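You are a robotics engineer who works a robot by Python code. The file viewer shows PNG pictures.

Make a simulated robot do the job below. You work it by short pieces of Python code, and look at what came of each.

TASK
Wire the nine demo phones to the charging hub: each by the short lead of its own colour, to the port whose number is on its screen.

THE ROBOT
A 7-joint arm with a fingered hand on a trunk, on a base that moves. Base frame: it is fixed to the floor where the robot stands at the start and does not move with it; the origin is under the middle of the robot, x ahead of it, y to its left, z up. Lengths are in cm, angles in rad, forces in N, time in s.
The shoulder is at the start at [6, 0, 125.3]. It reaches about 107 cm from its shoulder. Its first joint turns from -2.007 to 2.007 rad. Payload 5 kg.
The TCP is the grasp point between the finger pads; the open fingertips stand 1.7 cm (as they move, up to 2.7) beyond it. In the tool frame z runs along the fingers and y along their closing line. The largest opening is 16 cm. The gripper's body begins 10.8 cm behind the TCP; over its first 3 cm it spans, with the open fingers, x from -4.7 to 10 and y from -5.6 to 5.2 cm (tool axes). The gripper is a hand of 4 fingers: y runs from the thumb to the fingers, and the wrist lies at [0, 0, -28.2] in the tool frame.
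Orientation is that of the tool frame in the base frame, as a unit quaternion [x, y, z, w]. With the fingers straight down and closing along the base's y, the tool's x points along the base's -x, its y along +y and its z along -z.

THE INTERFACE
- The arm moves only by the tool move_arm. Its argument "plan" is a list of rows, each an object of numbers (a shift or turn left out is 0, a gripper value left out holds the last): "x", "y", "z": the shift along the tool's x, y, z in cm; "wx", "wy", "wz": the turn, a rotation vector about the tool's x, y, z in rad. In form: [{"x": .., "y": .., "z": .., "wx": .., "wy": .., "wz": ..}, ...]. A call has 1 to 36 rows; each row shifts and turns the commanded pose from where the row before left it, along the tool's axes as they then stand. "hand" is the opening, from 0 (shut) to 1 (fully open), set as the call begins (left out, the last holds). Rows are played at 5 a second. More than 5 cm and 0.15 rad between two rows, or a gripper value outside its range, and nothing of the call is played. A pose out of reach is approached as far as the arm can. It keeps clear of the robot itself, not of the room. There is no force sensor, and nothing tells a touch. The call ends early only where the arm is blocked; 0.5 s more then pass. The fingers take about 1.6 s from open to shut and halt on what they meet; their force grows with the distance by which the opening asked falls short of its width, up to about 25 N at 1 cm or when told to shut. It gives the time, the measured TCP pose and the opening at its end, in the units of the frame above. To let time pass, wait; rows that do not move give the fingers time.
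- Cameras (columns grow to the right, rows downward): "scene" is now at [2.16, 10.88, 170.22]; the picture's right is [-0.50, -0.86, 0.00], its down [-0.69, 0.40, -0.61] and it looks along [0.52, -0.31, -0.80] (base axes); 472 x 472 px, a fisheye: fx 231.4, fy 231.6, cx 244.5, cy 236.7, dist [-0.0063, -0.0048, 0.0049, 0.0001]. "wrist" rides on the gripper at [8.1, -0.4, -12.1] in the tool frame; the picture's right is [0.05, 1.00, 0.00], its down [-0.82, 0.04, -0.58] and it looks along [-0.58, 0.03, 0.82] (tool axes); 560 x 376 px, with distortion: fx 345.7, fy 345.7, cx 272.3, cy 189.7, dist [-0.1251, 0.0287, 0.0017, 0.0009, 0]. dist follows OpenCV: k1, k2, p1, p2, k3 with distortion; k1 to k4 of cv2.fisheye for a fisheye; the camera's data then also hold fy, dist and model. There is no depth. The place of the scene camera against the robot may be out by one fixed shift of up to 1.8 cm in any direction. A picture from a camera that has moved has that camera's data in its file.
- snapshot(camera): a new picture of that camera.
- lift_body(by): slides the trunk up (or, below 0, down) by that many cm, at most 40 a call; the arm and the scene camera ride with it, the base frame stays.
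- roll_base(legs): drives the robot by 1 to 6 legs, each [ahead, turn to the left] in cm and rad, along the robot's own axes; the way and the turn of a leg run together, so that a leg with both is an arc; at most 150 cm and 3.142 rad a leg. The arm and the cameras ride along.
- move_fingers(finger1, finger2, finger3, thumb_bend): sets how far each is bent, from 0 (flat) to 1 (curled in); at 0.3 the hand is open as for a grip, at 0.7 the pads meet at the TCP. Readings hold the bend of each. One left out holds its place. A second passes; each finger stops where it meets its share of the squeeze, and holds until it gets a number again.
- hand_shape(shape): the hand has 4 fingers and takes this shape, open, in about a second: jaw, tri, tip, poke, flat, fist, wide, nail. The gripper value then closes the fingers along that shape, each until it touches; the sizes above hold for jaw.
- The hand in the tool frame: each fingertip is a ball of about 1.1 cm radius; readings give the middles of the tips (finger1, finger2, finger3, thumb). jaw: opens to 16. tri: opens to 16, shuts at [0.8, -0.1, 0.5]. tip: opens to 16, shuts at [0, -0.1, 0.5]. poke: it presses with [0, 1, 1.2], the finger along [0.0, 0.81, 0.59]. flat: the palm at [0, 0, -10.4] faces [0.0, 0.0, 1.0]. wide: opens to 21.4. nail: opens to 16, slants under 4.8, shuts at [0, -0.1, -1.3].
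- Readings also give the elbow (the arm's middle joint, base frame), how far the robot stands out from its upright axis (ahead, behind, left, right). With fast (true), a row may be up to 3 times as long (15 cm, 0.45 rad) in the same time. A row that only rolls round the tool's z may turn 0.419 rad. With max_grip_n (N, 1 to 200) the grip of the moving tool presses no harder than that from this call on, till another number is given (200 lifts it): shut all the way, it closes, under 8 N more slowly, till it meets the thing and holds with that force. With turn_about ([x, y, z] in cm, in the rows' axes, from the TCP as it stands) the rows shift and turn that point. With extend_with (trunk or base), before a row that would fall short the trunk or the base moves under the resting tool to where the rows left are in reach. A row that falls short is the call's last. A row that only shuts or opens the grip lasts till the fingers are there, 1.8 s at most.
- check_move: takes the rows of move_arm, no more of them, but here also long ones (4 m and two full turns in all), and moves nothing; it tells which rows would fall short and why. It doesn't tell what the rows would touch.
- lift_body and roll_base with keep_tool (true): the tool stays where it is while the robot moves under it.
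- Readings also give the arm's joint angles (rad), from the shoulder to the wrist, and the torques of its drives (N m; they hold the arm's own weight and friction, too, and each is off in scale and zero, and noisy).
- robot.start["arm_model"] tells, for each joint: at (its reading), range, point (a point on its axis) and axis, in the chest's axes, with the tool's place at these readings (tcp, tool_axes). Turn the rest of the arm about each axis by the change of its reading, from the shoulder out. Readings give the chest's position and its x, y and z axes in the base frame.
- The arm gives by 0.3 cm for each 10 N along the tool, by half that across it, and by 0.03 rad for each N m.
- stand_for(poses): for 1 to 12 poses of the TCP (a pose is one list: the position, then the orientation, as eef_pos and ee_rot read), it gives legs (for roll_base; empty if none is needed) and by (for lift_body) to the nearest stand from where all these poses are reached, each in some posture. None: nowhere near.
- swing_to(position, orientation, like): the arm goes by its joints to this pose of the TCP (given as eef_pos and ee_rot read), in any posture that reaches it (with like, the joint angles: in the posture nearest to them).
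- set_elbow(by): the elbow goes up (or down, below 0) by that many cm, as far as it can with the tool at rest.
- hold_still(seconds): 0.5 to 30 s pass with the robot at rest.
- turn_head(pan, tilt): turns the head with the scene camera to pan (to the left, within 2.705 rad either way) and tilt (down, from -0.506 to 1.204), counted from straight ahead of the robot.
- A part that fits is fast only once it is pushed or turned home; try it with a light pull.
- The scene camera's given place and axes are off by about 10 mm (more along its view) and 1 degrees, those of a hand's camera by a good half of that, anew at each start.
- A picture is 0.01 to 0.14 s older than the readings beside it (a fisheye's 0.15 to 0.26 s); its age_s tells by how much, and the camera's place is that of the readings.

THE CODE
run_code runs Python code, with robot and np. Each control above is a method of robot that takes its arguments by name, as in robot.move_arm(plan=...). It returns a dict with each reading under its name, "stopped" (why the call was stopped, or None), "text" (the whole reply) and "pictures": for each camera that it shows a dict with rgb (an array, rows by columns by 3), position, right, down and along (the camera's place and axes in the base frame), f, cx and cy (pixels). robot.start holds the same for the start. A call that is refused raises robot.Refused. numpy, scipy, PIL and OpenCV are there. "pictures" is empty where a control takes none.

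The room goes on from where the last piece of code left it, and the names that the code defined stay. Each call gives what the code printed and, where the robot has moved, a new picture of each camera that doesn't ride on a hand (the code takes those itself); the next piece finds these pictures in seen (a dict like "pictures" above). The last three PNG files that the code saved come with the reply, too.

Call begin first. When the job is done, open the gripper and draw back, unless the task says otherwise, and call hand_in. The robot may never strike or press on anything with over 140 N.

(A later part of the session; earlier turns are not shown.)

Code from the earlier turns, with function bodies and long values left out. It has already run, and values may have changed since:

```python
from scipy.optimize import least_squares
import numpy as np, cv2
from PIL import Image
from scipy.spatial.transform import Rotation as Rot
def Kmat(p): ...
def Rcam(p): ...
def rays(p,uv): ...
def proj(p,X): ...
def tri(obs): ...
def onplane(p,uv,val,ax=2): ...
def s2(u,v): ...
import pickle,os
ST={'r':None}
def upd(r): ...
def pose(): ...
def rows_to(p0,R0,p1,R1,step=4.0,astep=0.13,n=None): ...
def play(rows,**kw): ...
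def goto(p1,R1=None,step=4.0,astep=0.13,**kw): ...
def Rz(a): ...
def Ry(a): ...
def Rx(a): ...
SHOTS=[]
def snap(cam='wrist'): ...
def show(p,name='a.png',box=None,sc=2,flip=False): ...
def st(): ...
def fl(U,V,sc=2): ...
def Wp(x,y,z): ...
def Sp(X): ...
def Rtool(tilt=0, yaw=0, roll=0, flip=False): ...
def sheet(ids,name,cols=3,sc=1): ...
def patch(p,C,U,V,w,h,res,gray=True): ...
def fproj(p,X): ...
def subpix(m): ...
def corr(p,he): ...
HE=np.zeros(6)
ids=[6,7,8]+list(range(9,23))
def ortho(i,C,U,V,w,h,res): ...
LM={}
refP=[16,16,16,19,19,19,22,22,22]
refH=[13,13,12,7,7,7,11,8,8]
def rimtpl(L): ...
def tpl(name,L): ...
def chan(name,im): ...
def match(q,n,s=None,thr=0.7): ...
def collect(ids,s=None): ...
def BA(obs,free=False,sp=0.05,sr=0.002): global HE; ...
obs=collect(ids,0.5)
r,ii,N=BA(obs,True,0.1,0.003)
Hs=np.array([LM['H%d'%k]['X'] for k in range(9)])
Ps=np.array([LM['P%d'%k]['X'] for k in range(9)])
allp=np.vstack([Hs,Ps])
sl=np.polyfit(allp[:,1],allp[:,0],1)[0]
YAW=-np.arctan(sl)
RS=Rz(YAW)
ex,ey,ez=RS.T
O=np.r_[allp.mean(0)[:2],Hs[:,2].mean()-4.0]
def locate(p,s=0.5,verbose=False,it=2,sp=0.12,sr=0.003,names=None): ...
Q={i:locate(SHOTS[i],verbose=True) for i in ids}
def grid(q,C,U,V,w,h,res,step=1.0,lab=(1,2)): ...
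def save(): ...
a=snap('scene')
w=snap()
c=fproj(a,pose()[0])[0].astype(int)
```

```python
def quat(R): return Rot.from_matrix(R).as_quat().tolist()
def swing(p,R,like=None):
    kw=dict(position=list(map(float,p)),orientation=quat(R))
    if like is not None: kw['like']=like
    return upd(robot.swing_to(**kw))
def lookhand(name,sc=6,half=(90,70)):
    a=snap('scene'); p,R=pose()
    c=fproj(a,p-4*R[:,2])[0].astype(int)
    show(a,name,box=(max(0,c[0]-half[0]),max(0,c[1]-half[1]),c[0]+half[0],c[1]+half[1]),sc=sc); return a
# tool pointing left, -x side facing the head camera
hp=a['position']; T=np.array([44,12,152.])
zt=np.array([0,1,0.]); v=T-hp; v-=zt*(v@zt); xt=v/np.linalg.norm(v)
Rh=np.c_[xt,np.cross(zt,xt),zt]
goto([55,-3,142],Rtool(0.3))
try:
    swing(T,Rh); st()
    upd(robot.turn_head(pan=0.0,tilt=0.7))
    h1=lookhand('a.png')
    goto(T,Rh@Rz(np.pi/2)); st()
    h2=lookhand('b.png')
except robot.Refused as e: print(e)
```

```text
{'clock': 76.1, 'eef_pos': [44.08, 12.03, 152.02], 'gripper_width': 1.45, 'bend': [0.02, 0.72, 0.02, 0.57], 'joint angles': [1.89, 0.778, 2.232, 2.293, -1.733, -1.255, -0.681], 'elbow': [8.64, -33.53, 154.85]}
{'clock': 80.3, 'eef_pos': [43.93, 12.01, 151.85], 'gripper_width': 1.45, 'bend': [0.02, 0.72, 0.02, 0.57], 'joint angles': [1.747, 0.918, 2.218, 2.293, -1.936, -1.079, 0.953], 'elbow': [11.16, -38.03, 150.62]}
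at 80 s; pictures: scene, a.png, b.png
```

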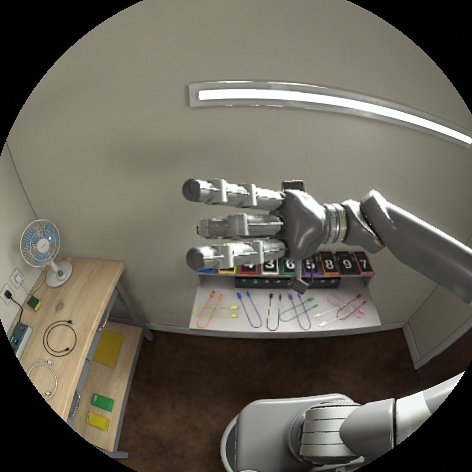

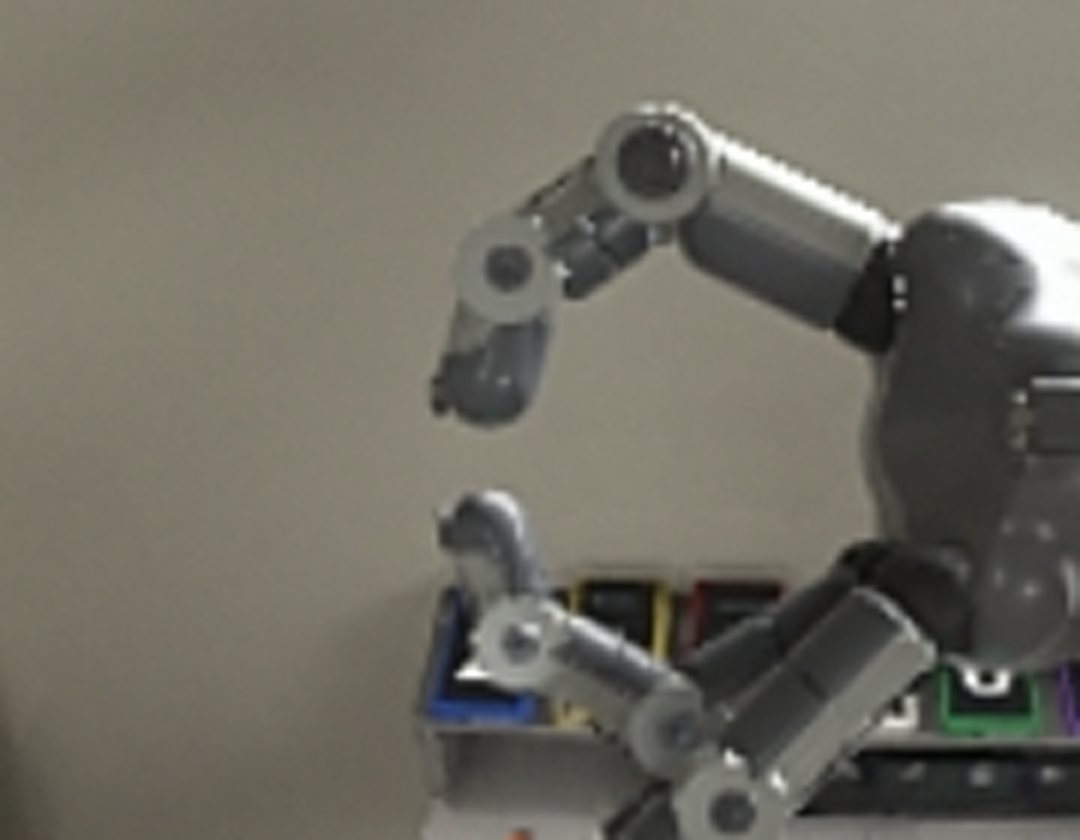

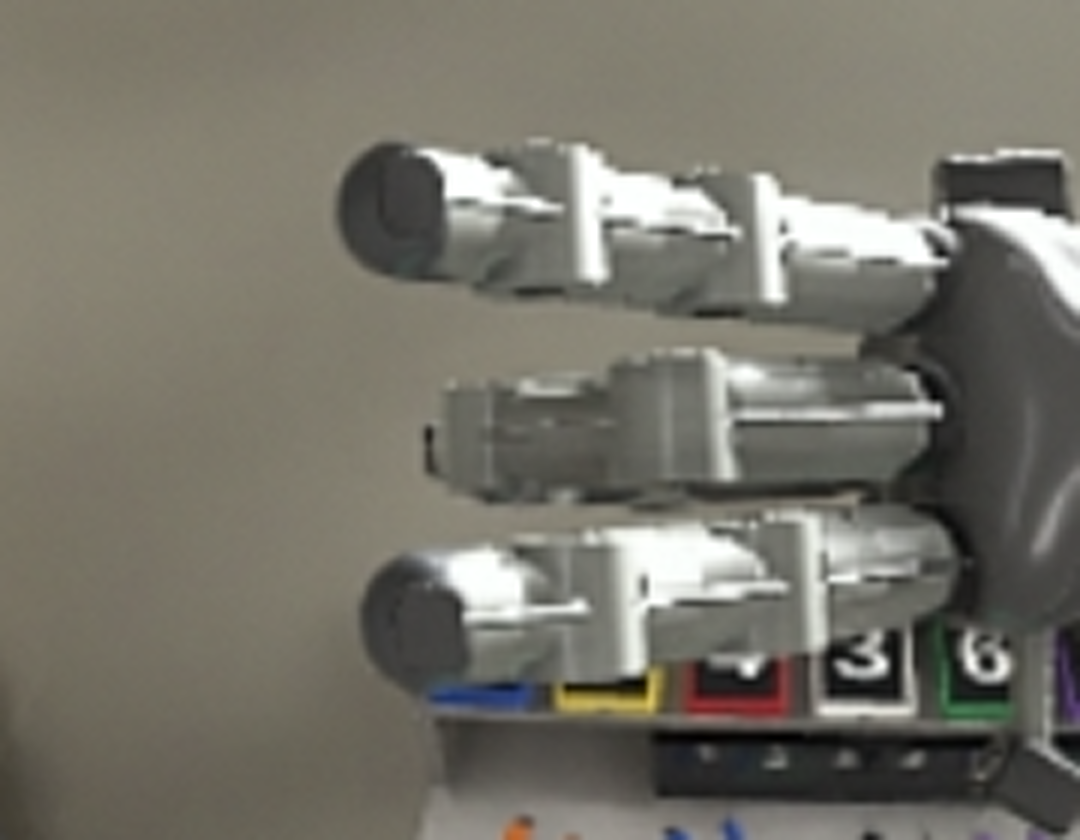

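```python
Q0=[0.785,1.15,1.274,1.573,-1.567,1.653,-1.405]
swing(Wp(-25,0,38),Rtool(0),like=Q0); st()
upd(robot.turn_head(pan=0.0,tilt=0.85))
upd(robot.hand_shape(shape='wide'))
def survey(ys=(-28,-9,9,28),x=-15,z=18,tilt=-0.12):
    out=[]
    for y in ys:
        goto(Wp(x,y,z),Rtool(tilt)); out.append(locate(snap()))
    return out
def mosaic(qs,name,z=0.3,res=0.06,x0=-28,x1=1,y0=-46,y1=46):
    C=Wp((x0+x1)/2,(y0+y1)/2,z); ims=[patch(q,C,-ey,-ex,y1-y0,x1-x0,res,False)[0] for q in qs]
    nv,nu=ims[0].shape[:2]; yy=(y0+y1)/2-(np.arange(nu)-nu//2)*res
    cy=np.array([Sp(q['position'])[1] for q in qs]); k=np.argmin(abs(yy[:,None]-cy[None]),1)
    im=np.zeros_like(ims[0])
    for j in range(len(qs)): im[:,k==j]=ims[j][:,k==j]
    for t in range(int(np.ceil(y0/5))*5,int(y1)+1,5):
        i=int(round(((y0+y1)/2-t)/res+nu//2)); cv2.line(im,(i,nv-8),(i,nv),(255,255,0),1); cv2.putText(im,str(t),(i-10,nv-12),0,0.45,(255,255,0),1)
    for t in range(int(np.ceil(x0/5))*5,int(x1)+1,5):
        i=int(round(((x0+x1)/2-t)/res+nv//2)); cv2.line(im,(0,i),(8,i),(255,255,0),1); cv2.putText(im,str(t),(10,i+4),0,0.45,(255,255,0),1)
    Image.fromarray(im).save(name); return im
SV=survey(); print([q['nlm'] for q in SV]); mosaic(SV,'a.png')
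mosaic(SV,'b.png',res=0.025,x0=-25,x1=-2,y0=-42,y1=-8)
mosaic(SV,'c.png',res=0.025,x0=-25,x1=-2,y0=12,y1=44)
```

```text
{'clock': 86.2, 'eef_pos': [56.52, -15.09, 122.9], 'gripper_width': 1.45, 'bend': [0.02, 0.72, 0.02, 0.57], 'joint angles': [1.382, 0.754, 1.834, 2.012, -1.251, 1.705, -1.393], 'elbow': [21.98, -34.09, 154.27]}
[12, 18, 19, 7]
at 95 s; pictures: scene, a.png, b.png, c.png
```

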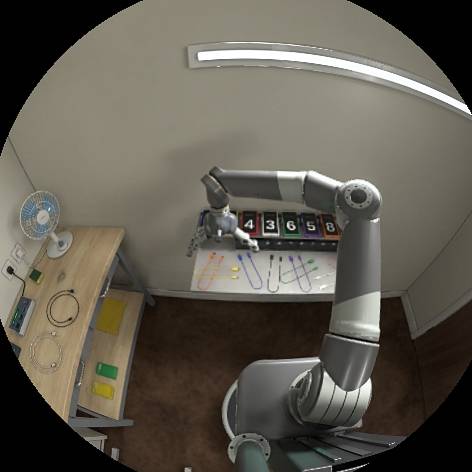

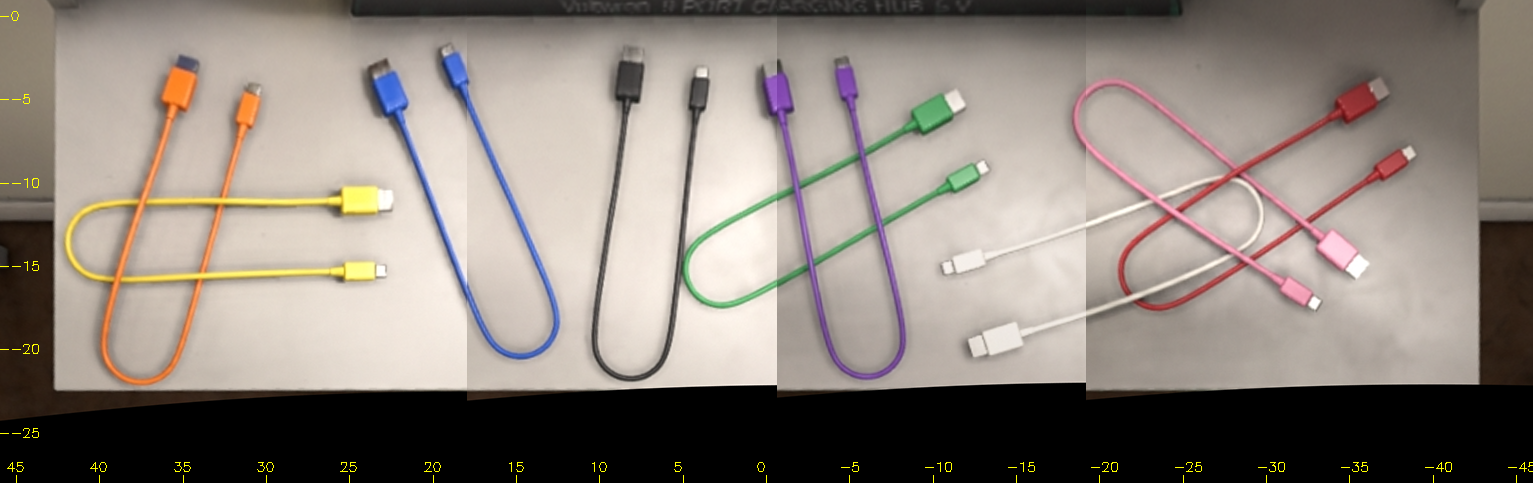

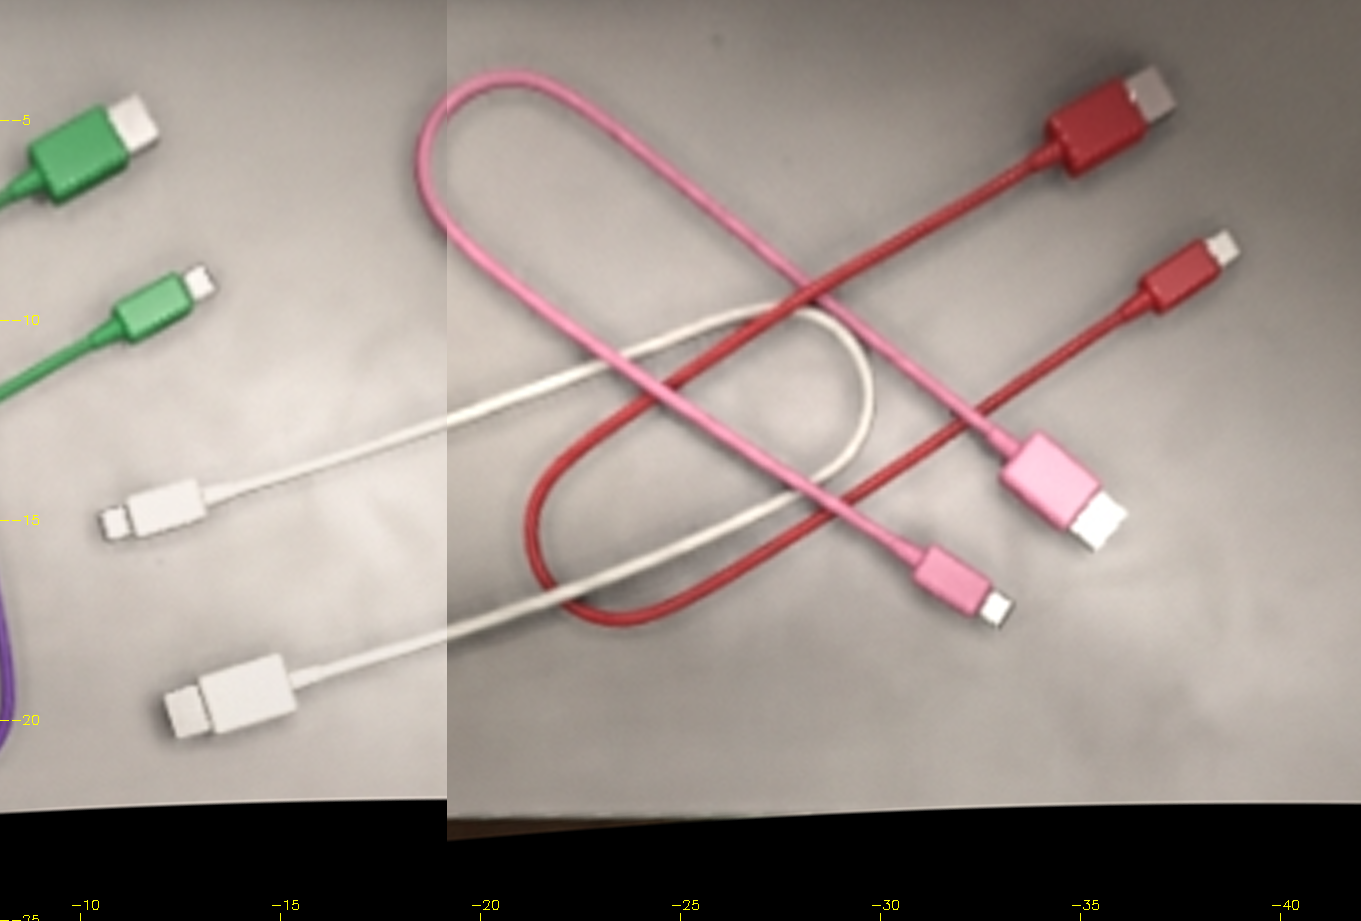

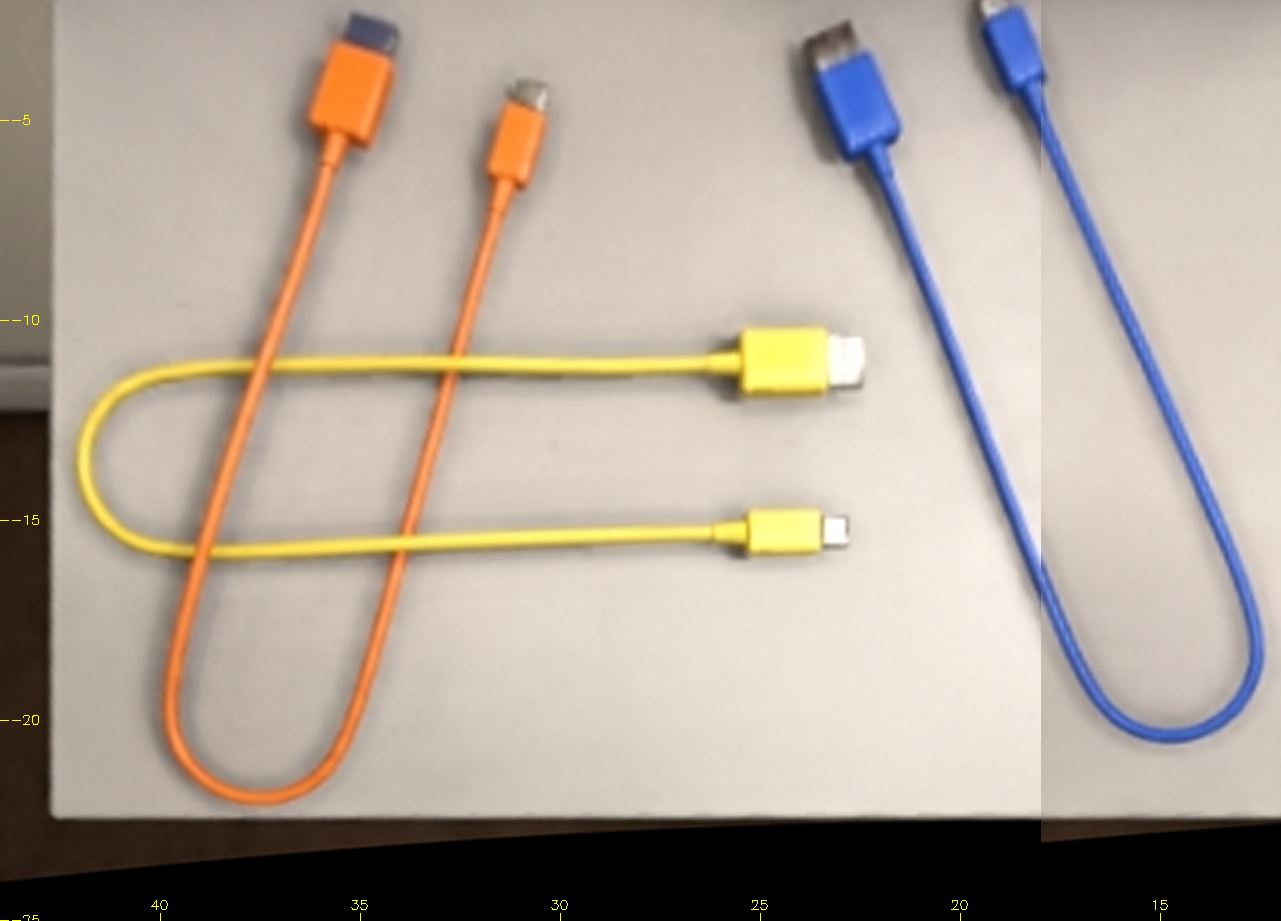

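```python
lib='''
from scipy.spatial import ConvexHull
from scipy.ndimage import map_coordinates, gaussian_filter
from scipy.optimize import least_squares
DIM={'B':dict(L=2.15,W=1.55,H=0.8,r=0.12,l=1.0,w=1.2,h=0.45,rm=0.04),'S':dict(L=1.8,W=1.05,H=0.6,r=0.12,l=0.65,w=0.82,h=0.26,rm=0.08)}
_d=np.array([[i,j,k] for i in(-1,0,1) for j in(-1,0,1) for k in(-1,0,1) if (i,j,k)!=(0,0,0)],float);_d/=np.linalg.norm(_d,axis=1)[:,None]
_c=np.array([[i,j,k] for i in(-1,1) for j in(-1,1) for k in(-1,1)],float)
def rbox(c,hs,r): return (np.array(c)+(_c*(np.array(hs)-r))[:,None]+r*_d[None]).reshape(-1,3)
def parts(D): return rbox([-D['L']/2,0,0],[D['L']/2,D['W']/2,D['H']/2],D['r']),rbox([D['l']/2-0.1,0,0],[D['l']/2+0.1,D['w']/2,D['h']/2],D['rm'])
def hitbox(o,d,c,hs):
    with np.errstate(divide='ignore',invalid='ignore'):
        t1=(c-hs-o)/d;t2=(c+hs-o)/d
    a=np.minimum(t1,t2).max(1);b=np.maximum(t1,t2).min(1)
    return np.where(a<b,a,np.inf)
def contour(q,X,R,D,sp=1.2):
    """silhouette samples: (part, i, j, t) on hull edges, visible only"""
    out=[];P=parts(D);o=R.T@(q['position']-X)
    for k,M in enumerate(P):
        uv=fproj(q,X+M@R.T);h=ConvexHull(uv).vertices;acc=0
        for i,j in zip(h,np.roll(h,-1)):
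            l=np.linalg.norm(uv[j]-uv[i])
            while acc<l:
                t=acc/l;m=M[i]*(1-t)+M[j]*t;e=(uv[j]-uv[i])/l
                out.append((k,i,j,t,e[1],-e[0],*m));acc+=sp
            acc-=l
    A=np.array(out);m=A[:,6:9];d=m-o
    tb=hitbox(o,d,np.array([-D['L']/2,0,0]),np.array([D['L']/2,D['W']/2,D['H']/2])+0.0)
    tm=hitbox(o,d,np.array([D['l']/2,0,0]),np.array([D['l']/2,D['w']/2,D['h']/2])+0.01)
    tt=hitbox(o,d,np.array([-D['L']-1.5,0,0]),np.array([1.5,0.3,0.3]))
    vis=np.where(A[:,0]==0,tm>1,(tb>1)&(m[:,0]>0))&(tt>1)
    return A[vis]
def cpts(A,D):
    P=parts(D);k=A[:,0].astype(int);i=A[:,1].astype(int);j=A[:,2].astype(int);t=A[:,3:4];PP=np.array(P)
    return PP[k,i]*(1-t)+PP[k,j]*t
def edgefind(q,uv,n,rng,wt=None):
    im=q['rgb'].astype(float);s=np.arange(-rng-1,rng+1.01,0.25)
    tg=np.c_[-n[:,1],n[:,0]];prof=0
    for a in(-0.7,0,0.7):
        p=uv[:,None]+s[None,:,None]*n[:,None]+a*tg[:,None]
        prof=prof+np.stack([map_coordinates(im[...,c],[p[...,1],p[...,0]],order=1,mode='nearest') for c in range(3)],-1)/3
    g=prof[:,4:]-prof[:,:-4];s2=s[2:-2]
    lum=g.mean(-1,keepdims=True);ch=g-lum
    G=np.sqrt(3*lum[...,0]**2*(wt if wt is not None else 1)+4*(ch**2).sum(-1))
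    from scipy.ndimage import gaussian_filter1d
    G=gaussian_filter1d(G,1.2,axis=1)
    sc=G*np.exp(-s2**2/2/(rng*1.0)**2);i=np.argmax(sc,1)
    for _ in range(3):
        r=np.arange(len(i));i=np.clip(i,1,len(s2)-2);i=i+(G[r,i+1]>G[r,i]).astype(int)-(G[r,i-1]>G[r,i]).astype(int)
    i=np.clip(i,1,len(s2)-2);a,b,c=G[r,i-1],G[r,i],G[r,i+1]
    off=s2[i]+0.25*np.clip(0.5*(a-c)/(a-2*b+c-1e-9),-1,1)
    return off,np.clip(b/35,0,1)*(abs(off)<rng)
def fitplug(qs,X,R,kind,free,prior=None,rngs=(4,3,2,1.5,1.5),wt=0.3,occ=None,dims=None):
    """free: 6 sigmas (plug-frame shift, turn); 0 = fixed"""
    X0,R0=X.copy(),R.copy();sg=np.array(free,float);idx=np.where(sg>0)[0];x=np.zeros(len(idx)+len(dims or []));D0=dict(DIM[kind])
    def un(x):
        v=np.zeros(6);v[idx]=x[:len(idx)];D=dict(D0)
        for k,val in zip(dims or [],x[len(idx):]): D[k]+=val
        return X0+R0@v[:3],R0@Rot.from_rotvec(v[3:]).as_matrix(),D
    for rng in rngs:
        X,R,D=un(x);ob=[]
        for q in qs:
            A=contour(q,X,R,D);uv=fproj(q,X+cpts(A,D)@R.T);n=A[:,4:6]
            off,w=edgefind(q,uv,n,rng,np.where(A[:,0]==0,wt,1)[:,None])
            if occ is not None: w=w*occ(q,X+cpts(A,D)@R.T)
            ob.append((q,A,uv+off[:,None]*n,n,w))
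        def f(x):
            X,R,D=un(x)
            return np.concatenate([((fproj(q,X+cpts(A,D)@R.T)-t)*n).sum(1)*w/0.4 for q,A,t,n,w in ob]+[x[:len(idx)]/sg[idx]*2,x[len(idx):]/0.1])
        r=least_squares(f,x,loss='cauchy',x_scale=0.05);x=r.x
    X,R,D=un(x);e=r.fun[:-len(x)]*0.4
    return X,R,D,float(np.median(abs(e[e!=0])))
def overlay(q,X,R,kind,sc=8,half=(45,40),extra=None,D=None,draw=True):
    D=D or DIM[kind];c=fproj(q,X+R@np.array([-0.5,0,0]))[0].round().astype(int)
    big=cv2.copyMakeBorder(q['rgb'],100,100,100,100,cv2.BORDER_CONSTANT)
    im=cv2.resize(big[c[1]+100-half[1]:c[1]+100+half[1],c[0]+100-half[0]:c[0]+100+half[0]],None,fx=sc,fy=sc,interpolation=cv2.INTER_CUBIC)
    T=lambda uv:((uv-(c-half)+0.5)*sc-0.5)
    if draw:
        A=contour(q,X,R,D,2.0)
        for a,u in zip(A,T(fproj(q,X+cpts(A,D)@R.T))): cv2.circle(im,tuple(int(round(v)) for v in u),1,(0,255,255) if a[0]==0 else (255,0,255),-1)
    for pl in (extra or []):
        cv2.polylines(im,[T(fproj(q,pl)).round().astype(np.int32)],True,(0,255,0),1)
    return np.ascontiguousarray(im[::-1,::-1])
def put(ims,name,cols=3):
    ims=list(ims)
    while len(ims)%cols and len(ims)>cols: ims.append(ims[0]*0)
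    Image.fromarray(np.vstack([np.hstack(ims[i:i+cols]) for i in range(0,len(ims),cols)])).save(name)
def flatpose(x,y,yaw,kind): return Wp(x,y,DIM[kind]['H']/2),RS@Rz(yaw)
def desc(X,R): 
    a=Rot.from_matrix(RS.T@R).as_euler('ZYX',degrees=True); return 'pos %s yaw %.1f pitch(down+) %.1f roll %.1f'%(Sp(X),*a)
'''
open('lib3.py','w').write(lib); exec(lib)
qs=[Q[i] for i in (6,7,19,11,21,20)]
ims=[]
for kind,(x,y,yw) in [('B',(-3.5,-0.5,0.18)),('S',(-3.15,-4.55,0.18)),('B',(-5.4,-10.9,-1.05)),('S',(-9.3,-12.6,-1.05))]:
    X,R=flatpose(x,y,yw,kind)
    qq=[q for q in qs if 15<fproj(q,X-R[:,0])[0,1]<360 and 15<fproj(q,X-R[:,0])[0,0]<500]
    X,R,D,e=fitplug(qq,X,R,kind,[1,1,0,0,0,.5])
    X,R,D,e=fitplug(qq,X,R,kind,[1,1,1,0,0.1,.5],dims=['L','W','H','r','l','w','h'],rngs=(2,1.5,1.5))
    print(kind,len(qq),desc(X,R),{k:round(v,3) for k,v in D.items()},e)
    ims+=[overlay(q,X,R,kind,6,(35,30),D=D) for q in qq[:4]]
put(ims,'a.png',4)
upd(robot.hand_shape(shape='tip'))
for h in [0.3,0.2,0.15,0.1,0.065]:
    r=play([{}],hand=h); print(h,r['fingertips'],r['bend'],r['gripper_width'])
    if h==0.1: show(snap(),'b.png',flip=True)
```

```text
B 6 pos [-3.75  -0.493  0.413] yaw 12.3 pitch(down+) 4.1 roll 0.0 {'L': np.float64(2.177), 'W': np.float64(1.495), 'H': np.float64(0.816), 'r': np.float64(0.199), 'l': np.float64(0.907), 'w': np.float64(1.163), 'h': np.float64(0.454), 'rm': 0.04} 0.13264079942337056
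S 6 pos [-3.151 -4.631  0.319] yaw 12.2 pitch(down+) 4.8 roll -0.0 {'L': np.float64(1.921), 'W': np.float64(1.037), 'H': np.float64(0.631), 'r': np.float64(0.216), 'l': np.float64(0.599), 'w': np.float64(0.765), 'h': np.float64(0.337), 'rm': 0.08} 0.16842783309434373
B 6 pos [ -5.406 -10.904   0.355] yaw -60.9 pitch(down+) 1.4 roll 0.0 {'L': np.float64(2.219), 'W': np.float64(1.569), 'H': np.float64(0.802), 'r': np.float64(0.23), 'l': np.float64(0.911), 'w': np.float64(1.17), 'h': np.float64(0.504), 'rm': 0.04} 0.07470207566450864
S 4 pos [ -9.237 -12.687   0.314] yaw -61.4 pitch(down+) -0.7 roll 0.0 {'L': np.float64(1.998), 'W': np.float64(1.104), 'H': np.float64(0.619), 'r': np.float64(0.26), 'l': np.float64(0.558), 'w': np.float64(0.658), 'h': np.float64(0.226), 'rm': 0.08} 0.06579287168625102
0.3 [[3.02, 12.37, -1.41], [-0.11, 3.32, 0.58], [-3.02, 12.5, -1.45], [0.01, -3.64, 0.44]] [0.02, 0.58, 0.01, 0.58] 4.74
0.2 [[3.01, 12.06, -1.21], [0.0, 2.65, 0.64], [-3.04, 12.2, -1.28], [0.02, -2.84, 0.42]] [0.03, 0.62, 0.03, 0.62] 3.05
0.15 [[3.07, 11.93, -0.97], [-0.01, 2.18, 0.59], [-3.04, 12.2, -1.28], [-0.03, -2.55, 0.47]] [0.05, 0.64, 0.03, 0.64] 2.33
0.1 [[3.07, 11.93, -0.97], [0.0, 1.61, 0.5], [-2.95, 12.4, -1.37], [-0.07, -1.81, 0.3]] [0.05, 0.68, 0.03, 0.66] 1.52
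0.065 [[2.99, 12.53, -1.53], [0.02, 1.5, 0.58], [-2.99, 12.47, -1.49], [0.01, -1.84, 0.43]] [0.01, 0.68, 0.01, 0.68] 0.88
at 103 s; pictures: scene, a.png, b.png
```

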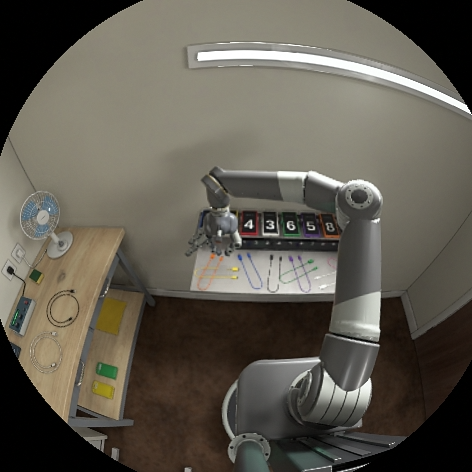

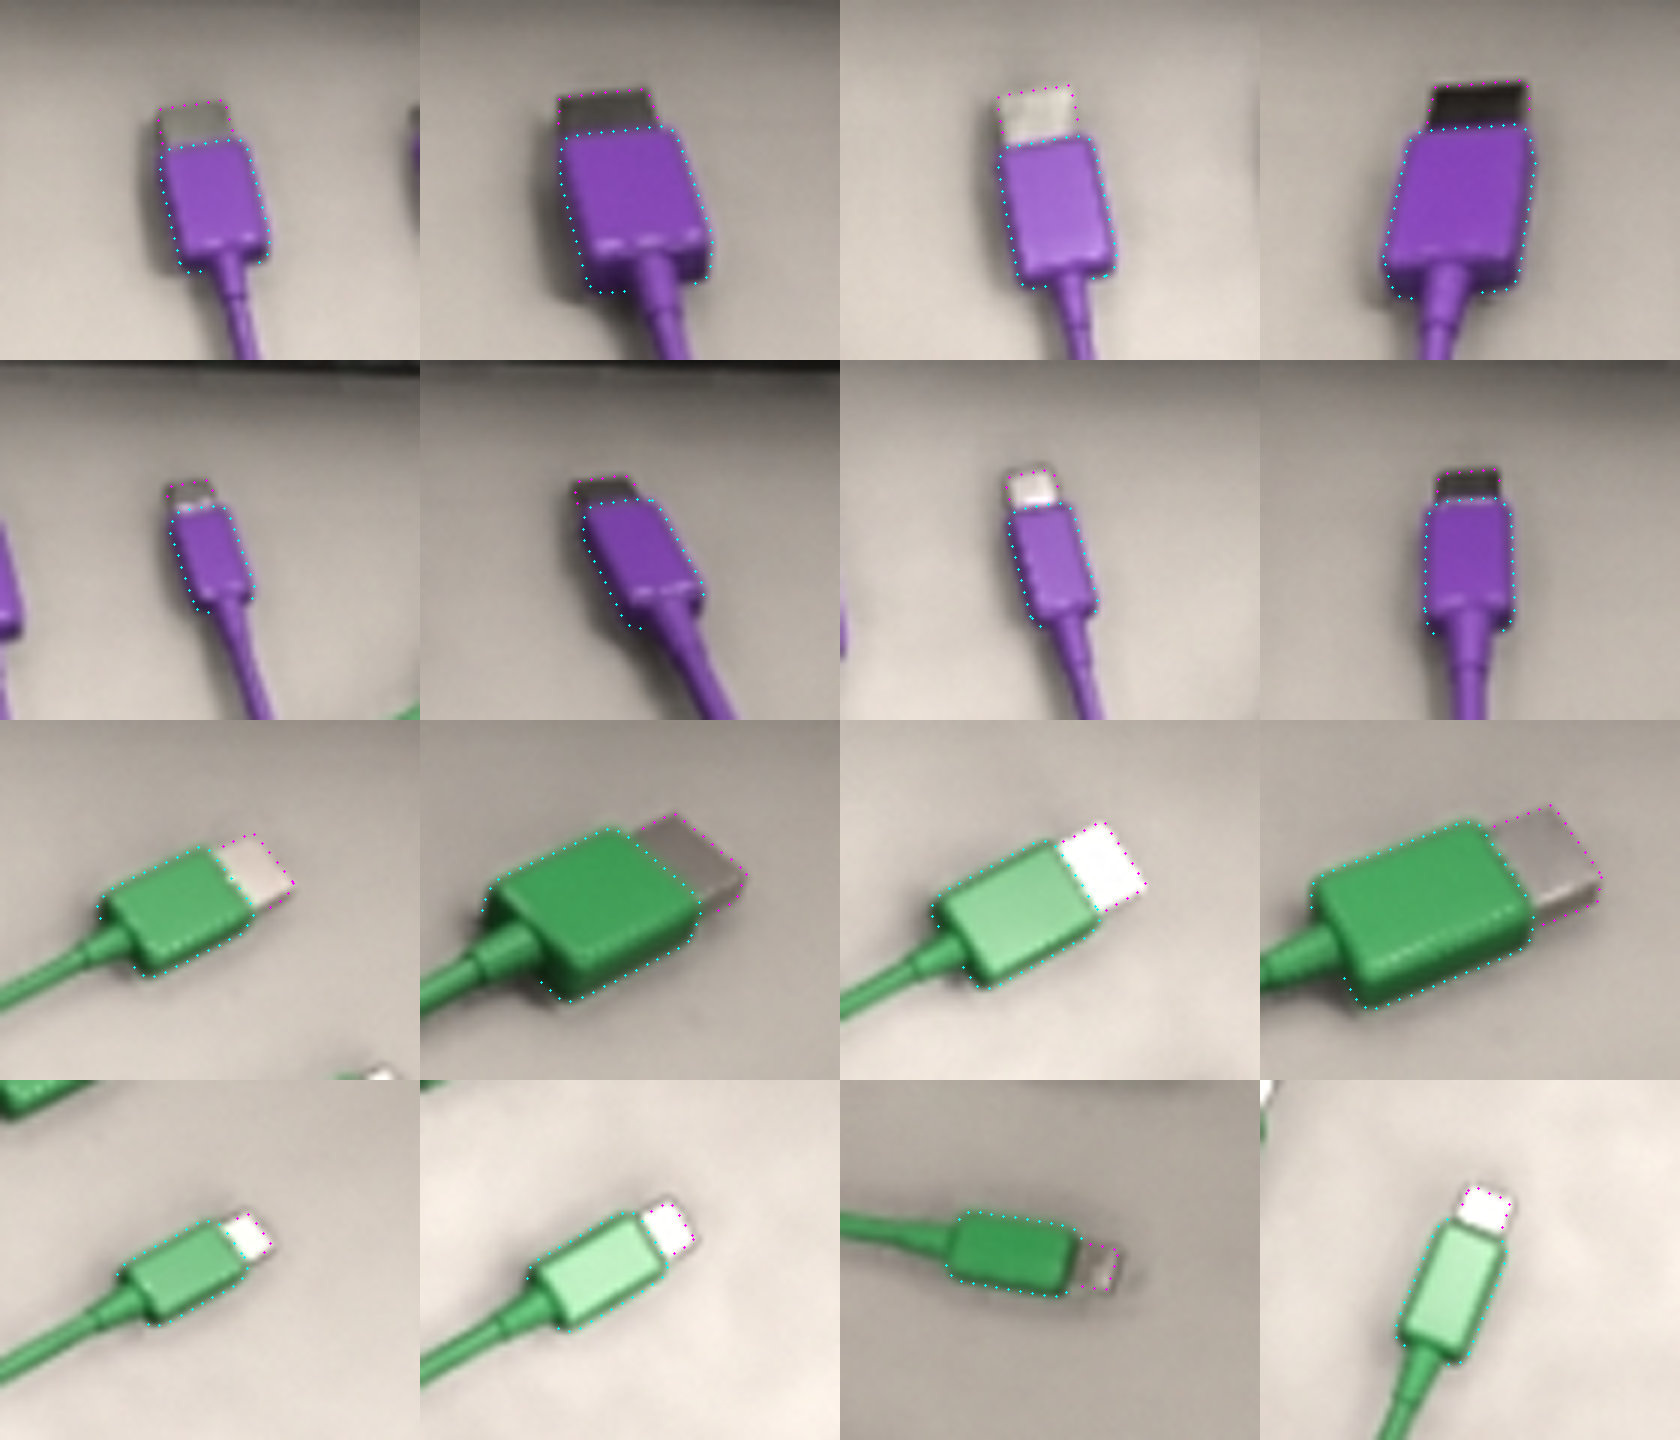

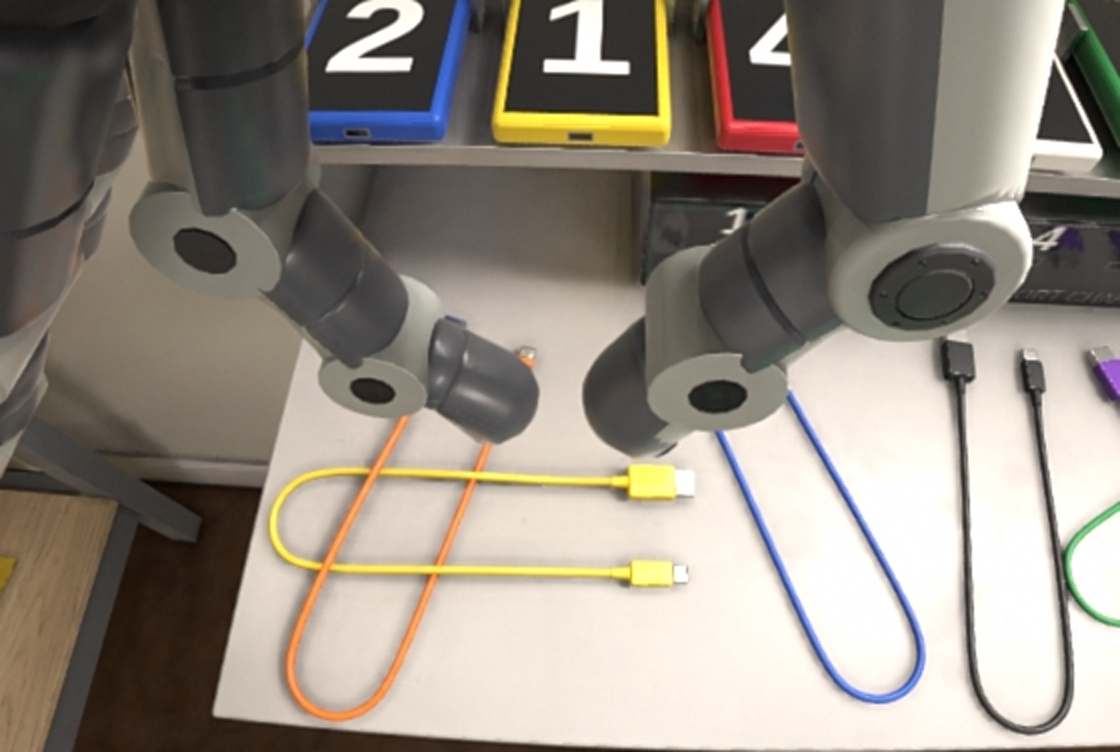

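```python
DIM['B'].update(L=2.2,W=1.55,H=0.8,r=0.19,l=0.91,w=1.19,h=0.45)
DIM['S'].update(L=1.95,W=1.07,H=0.62,r=0.2,l=0.62,w=0.81,h=0.27)
ws=[p for p in SHOTS if p['model']!='fisheye']
mp=np.mean([p['Rt'].T@(p['position']-p['tcp']) for p in ws],0); mR=Rot.from_matrix([p['Rt'].T@Rcam(p) for p in ws]).mean().as_matrix()
MP=mp+mR@HE[:3]; MR=mR@Rot.from_rotvec(HE[3:]).as_matrix()
print(mp,MP,len(ws))
def toolof(q):
    R=Rcam(q)@MR.T; return q['position']-R@MP,R
def toolcam(p):
    q=dict(p);q['position']=MP.copy();q['right'],q['down'],q['along']=MR.T; return q
c5=toolcam(SHOTS[5])
print('f3 DIP,PIP',onplane(c5,[fl(562,226),fl(357,138)],-1.85,0),'f1',onplane(c5,[fl(540,513),fl(243,435)],4.15,0))
c5=toolcam(SHOTS[-1])
print('tip f2 DIP,PIP',onplane(c5,[fl(371,391),fl(203,251)],1.15,0),'thumb',onplane(c5,[fl(717,396),fl(935,291)],1.35,0))
r=play([{}],hand=0.16); p=snap(); c=toolcam(p)
im=cv2.resize(p['rgb'],None,fx=3,fy=3,interpolation=cv2.INTER_CUBIC)
for t,rad in ((r['fingertips'][1],1.08),(r['fingertips'][3],1.22)):
    u=fproj(c,t)[0]; cv2.circle(im,tuple(((u+.5)*3).astype(int)),int(3*345.7*rad/np.linalg.norm(np.array(t)-MP)),(0,255,0),1)
print(r['fingertips'])
Image.fromarray(np.ascontiguousarray(im[::-1,::-1][400:800,550:1150])).resize((1200,800)).save('a.png')
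# small-step test
goto(Wp(-9,8,9),Rtool(0.52)); st()
def rel(d,w=(0,0,0),about=None,n=1,**kw):
    """shift d and turn w (rotvec) in shelf axes, about a world point"""
    p0,R0=pose(); Rw=Rot.from_rotvec(RS@np.array(w,float)).as_matrix()
    c=p0 if about is None else about
    p1=c+Rw@(p0-c)+RS@np.array(d,float)
    n=max(n,int(np.ceil(np.linalg.norm(p1-p0)/4)),int(np.ceil(np.linalg.norm(w)/0.13)))
    return play(rows_to(p0,R0,p1,Rw@R0,n=n),**kw)
prev=None
for d in [(0,0,0),(0,0,0),(0,.05,0),(0,.05,0),(0,.05,0),(0,-.05,0),(0,-.05,0),(0,0,.05),(0,0,.05),(0,0,-.05),(0,0,-.05),(.3,0,0),(.3,0,0),(-.6,0,0)]:
    rel(d); q=locate(snap(),sp=0.3); t,R=toolof(q); t=Sp(t)
    print(d,q['nlm'],t,None if prev is None else t-prev,Rot.from_matrix(R@Rtool(0.52).T).as_rotvec()*1000); prev=t
show(q,'b.png',flip=True)
```

```text
[  8.199  -0.384 -12.133] [  8.22   -0.626 -12.138] 29
f3 DIP,PIP [[-1.85   0.026 -2.805]
 [-1.85   3.641 -4.771]] f1 [[ 4.15   0.009 -2.787]
 [ 4.15   3.733 -4.687]]
tip f2 DIP,PIP [[ 1.15   3.531 -1.223]
 [ 1.15   5.31  -4.909]] thumb [[ 1.35  -2.927 -1.845]
 [ 1.35  -5.67  -4.84 ]]
[[2.99, 12.53, -1.53], [-0.02, 2.32, 0.7], [-2.99, 12.47, -1.49], [0.06, -2.49, 0.43]]
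{'clock': 105.6, 'eef_pos': [73.27, -9.47, 94.01], 'gripper_width': 2.56, 'bend': [0.01, 0.64, 0.01, 0.63], 'joint angles': [0.829, 1.166, 1.143, 2.159, -2.351, 1.073, -0.269], 'elbow': [40.47, -35.47, 139.25]}
(0, 0, 0) 8 [-9.087  7.68   9.05 ] None [-0.287 -1.721 -0.569]
(0, 0, 0) 8 [-9.079  7.673  9.055] [ 0.009 -0.007  0.005] [-0.426 -1.718 -0.82 ]
(0, 0.05, 0) 8 [-8.963  7.868  9.141] [0.116 0.195 0.086] [-0.382 -1.05  -1.198]
(0, 0.05, 0) 7 [-8.977  7.965  9.153] [-0.014  0.096  0.012] [-0.361 -0.402 -0.65 ]
(0, 0.05, 0) 7 [-8.967  8.063  9.233] [0.01  0.099 0.079] [ 0.067 -0.356 -0.561]
(0, -0.05, 0) 7 [-9.06   8.087  9.231] [-0.093  0.024 -0.002] [-0.173  0.637 -0.59 ]
(0, -0.05, 0) 7 [-9.059  8.061  9.231] [ 0.001 -0.027  0.   ] [-0.127  0.876 -0.741]
(0, 0, 0.05) 7 [-9.059  8.063  9.232] [0.    0.002 0.001] [-0.041  0.958 -0.742]
(0, 0, 0.05) 7 [-9.063  8.066  9.309] [-0.004  0.003  0.077] [-0.119 -0.92  -0.783]
(0, 0, -0.05) 7 [-9.06   8.062  9.304] [ 0.003 -0.004 -0.005] [-0.179 -0.912 -0.651]
(0, 0, -0.05) 7 [-9.06   8.06   9.302] [-0.001 -0.002 -0.002] [-0.247 -0.866 -0.609]
(0.3, 0, 0) 7 [-8.769  8.058  9.285] [ 0.291 -0.002 -0.017] [-0.173 -0.985 -0.93 ]
(0.3, 0, 0) 7 [-8.443  8.077  9.267] [ 0.327  0.02  -0.018] [-0.566 -1.774 -0.861]
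(-0.6, 0, 0) 8 [-9.136  8.056  9.282] [-0.694 -0.022  0.014] [-0.486 -2.242  0.062]
at 111 s; pictures: scene, a.png, b.png
```

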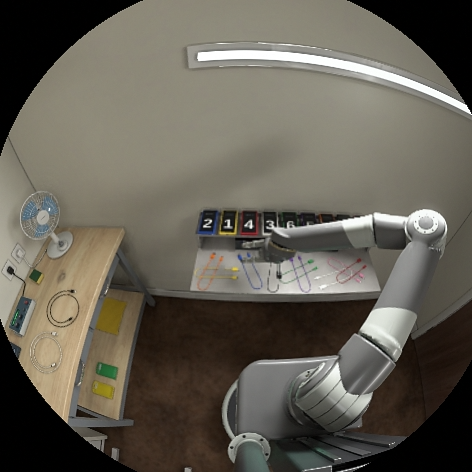

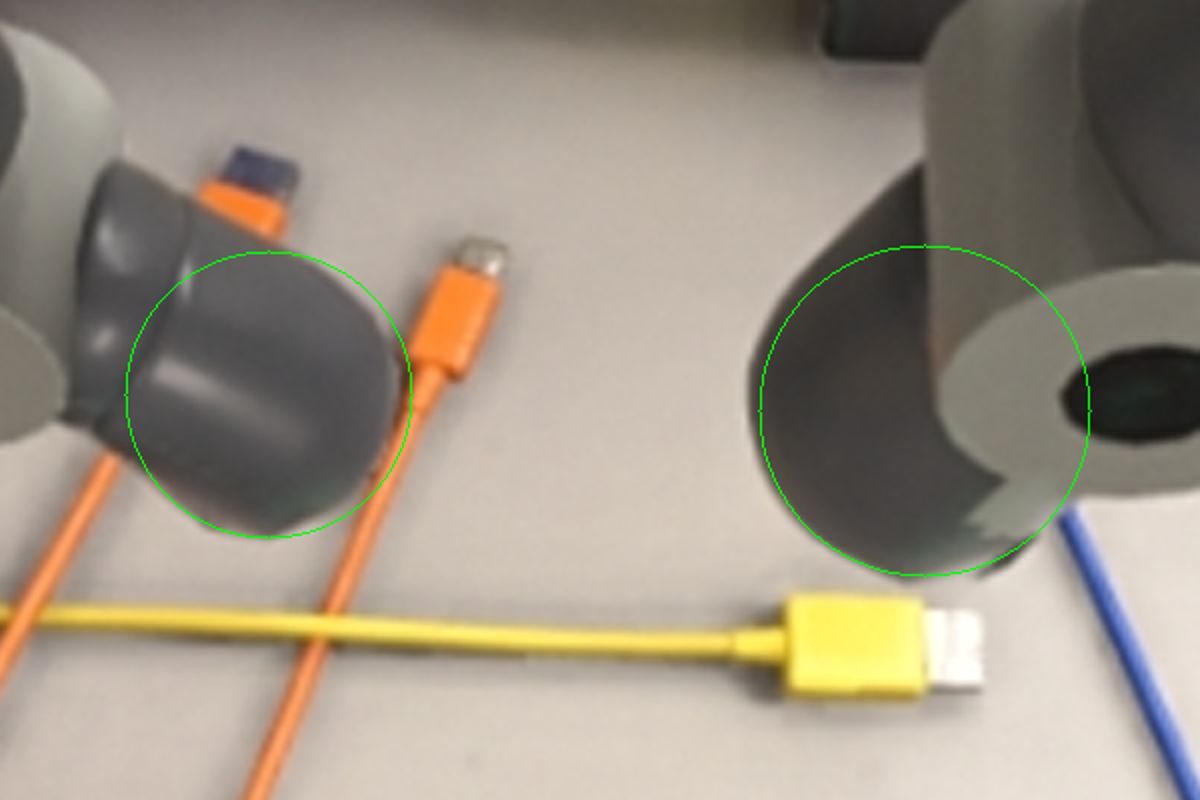

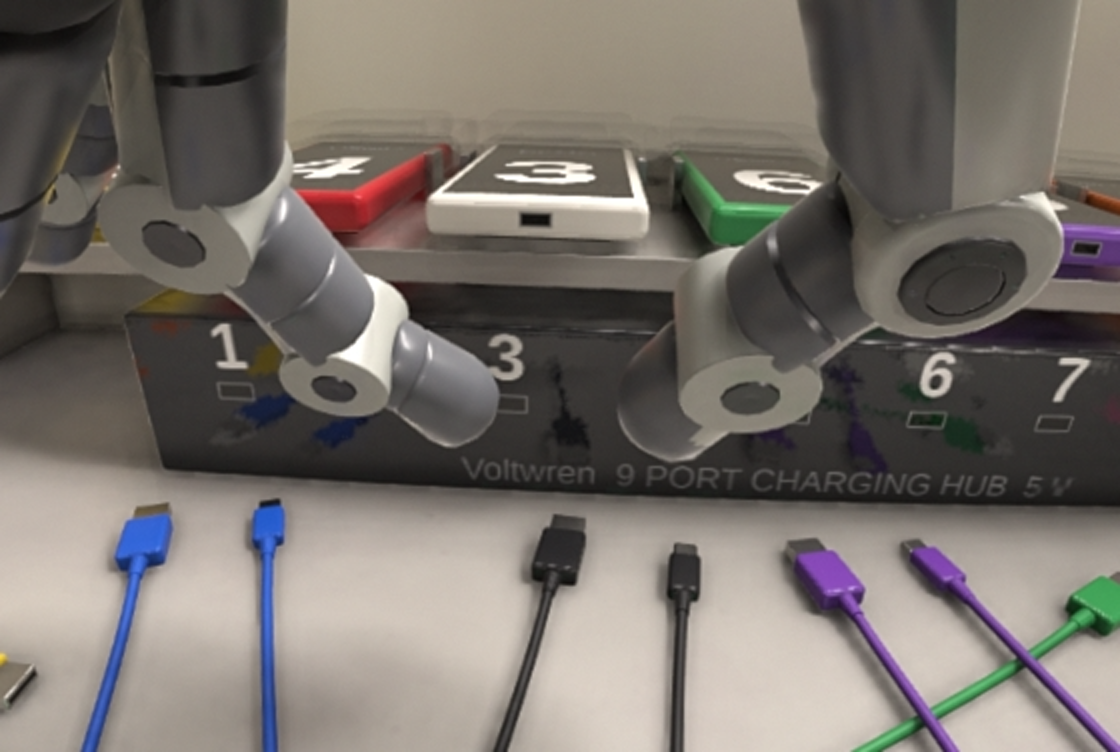

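```python
lib='''
BC=np.array([0,0.0,0.5])   # middle between the balls, tool frame
def look(**k):
    q=locate(snap(),**k); ST['q']=q; return q
def ballof(q):
    t,R=toolof(q); return t+R@BC,R
def goball(B,R,**kw): return goto(B-R@BC,R,**kw)
def fixball(B,R,tol=0.08,n=3):
    for i in range(n+1):
        q=look(); b,Rc=ballof(q); d=(B-b)@RS; w=RS.T@Rot.from_matrix(R@Rc.T).as_rotvec()
        if (abs(d).max()<tol and abs(w).max()<0.012) or i==n: break
        rel(d,w,about=pose()[0]+pose()[1]@BC)
    return q,d
def yawof(R): 
    v=RS.T@R[:,0]; return np.arctan2(v[1],v[0])
def flatfit(qs,X,R,kind,**k):
    return fitplug(qs,X,R,kind,[1,1,0,0,0,.5],**k)
def ballocc(q,P):
    """1 where points are not hidden by or close to the two pinch balls"""
    t,R=toolof(q);ft=q['r']['fingertips'];w=np.ones(len(P));o=q['position']
    d=P-o;L=np.linalg.norm(d,axis=1);d=d/L[:,None]
    for c,r in((ft[1],1.08),(ft[3],1.22)):
        c=t+R@(np.array([0,c[1]+0.09,c[2]]));s=d@(c-o);m=np.linalg.norm(o+d*s[:,None]-c,axis=1)
        w*=~((m<r)&(s-np.sqrt(np.maximum(r*r-m*m,0))<L-0.1))
    return w
'''
open('lib4.py','w').write(lib); exec(lib)
X,R=flatpose(-3.6,23.0,0.35,'B')
X,R,D,e=flatfit([SV[3],Q[16],Q[17],Q[13]],X,R,'B'); print(desc(X,R),e)
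TH=np.radians(29)
Rt=Rtool(TH,yawof(R)); B=X+R@np.array([-1.75,0,0]); B[2]=O[2]+1.15
goball(Wp(-9,15,9),Rt)
goball(B+[0,0,3],Rt); q1,d=fixball(B+[0,0,3],Rt); print(d,q1['nlm'])
goball(B+[0,0,0.6],Rt,step=1.5); q2,d=fixball(B+[0,0,0.6],Rt); print(d,q2['nlm'])
X2,R2,D,e=flatfit([q1,q2],X,R,'B',occ=ballocc); print(desc(X2,R2),e)
put([overlay(q,X2,R2,'B',7,(55,45)) for q in (q1,q2)],'a.png'); show(q2,'b.png',flip=True)
```

```text
pos [-3.731 23.024  0.4  ] yaw 22.4 pitch(down+) 0.0 roll 0.0 0.21363658644573746
[ 0.12  -0.036 -0.063] 2
[ 0.046  0.076 -0.01 ] 1
pos [-3.752 23.042  0.4  ] yaw 22.5 pitch(down+) 0.0 roll 0.0 0.342519676384613
at 117 s; pictures: scene, a.png, b.png
```

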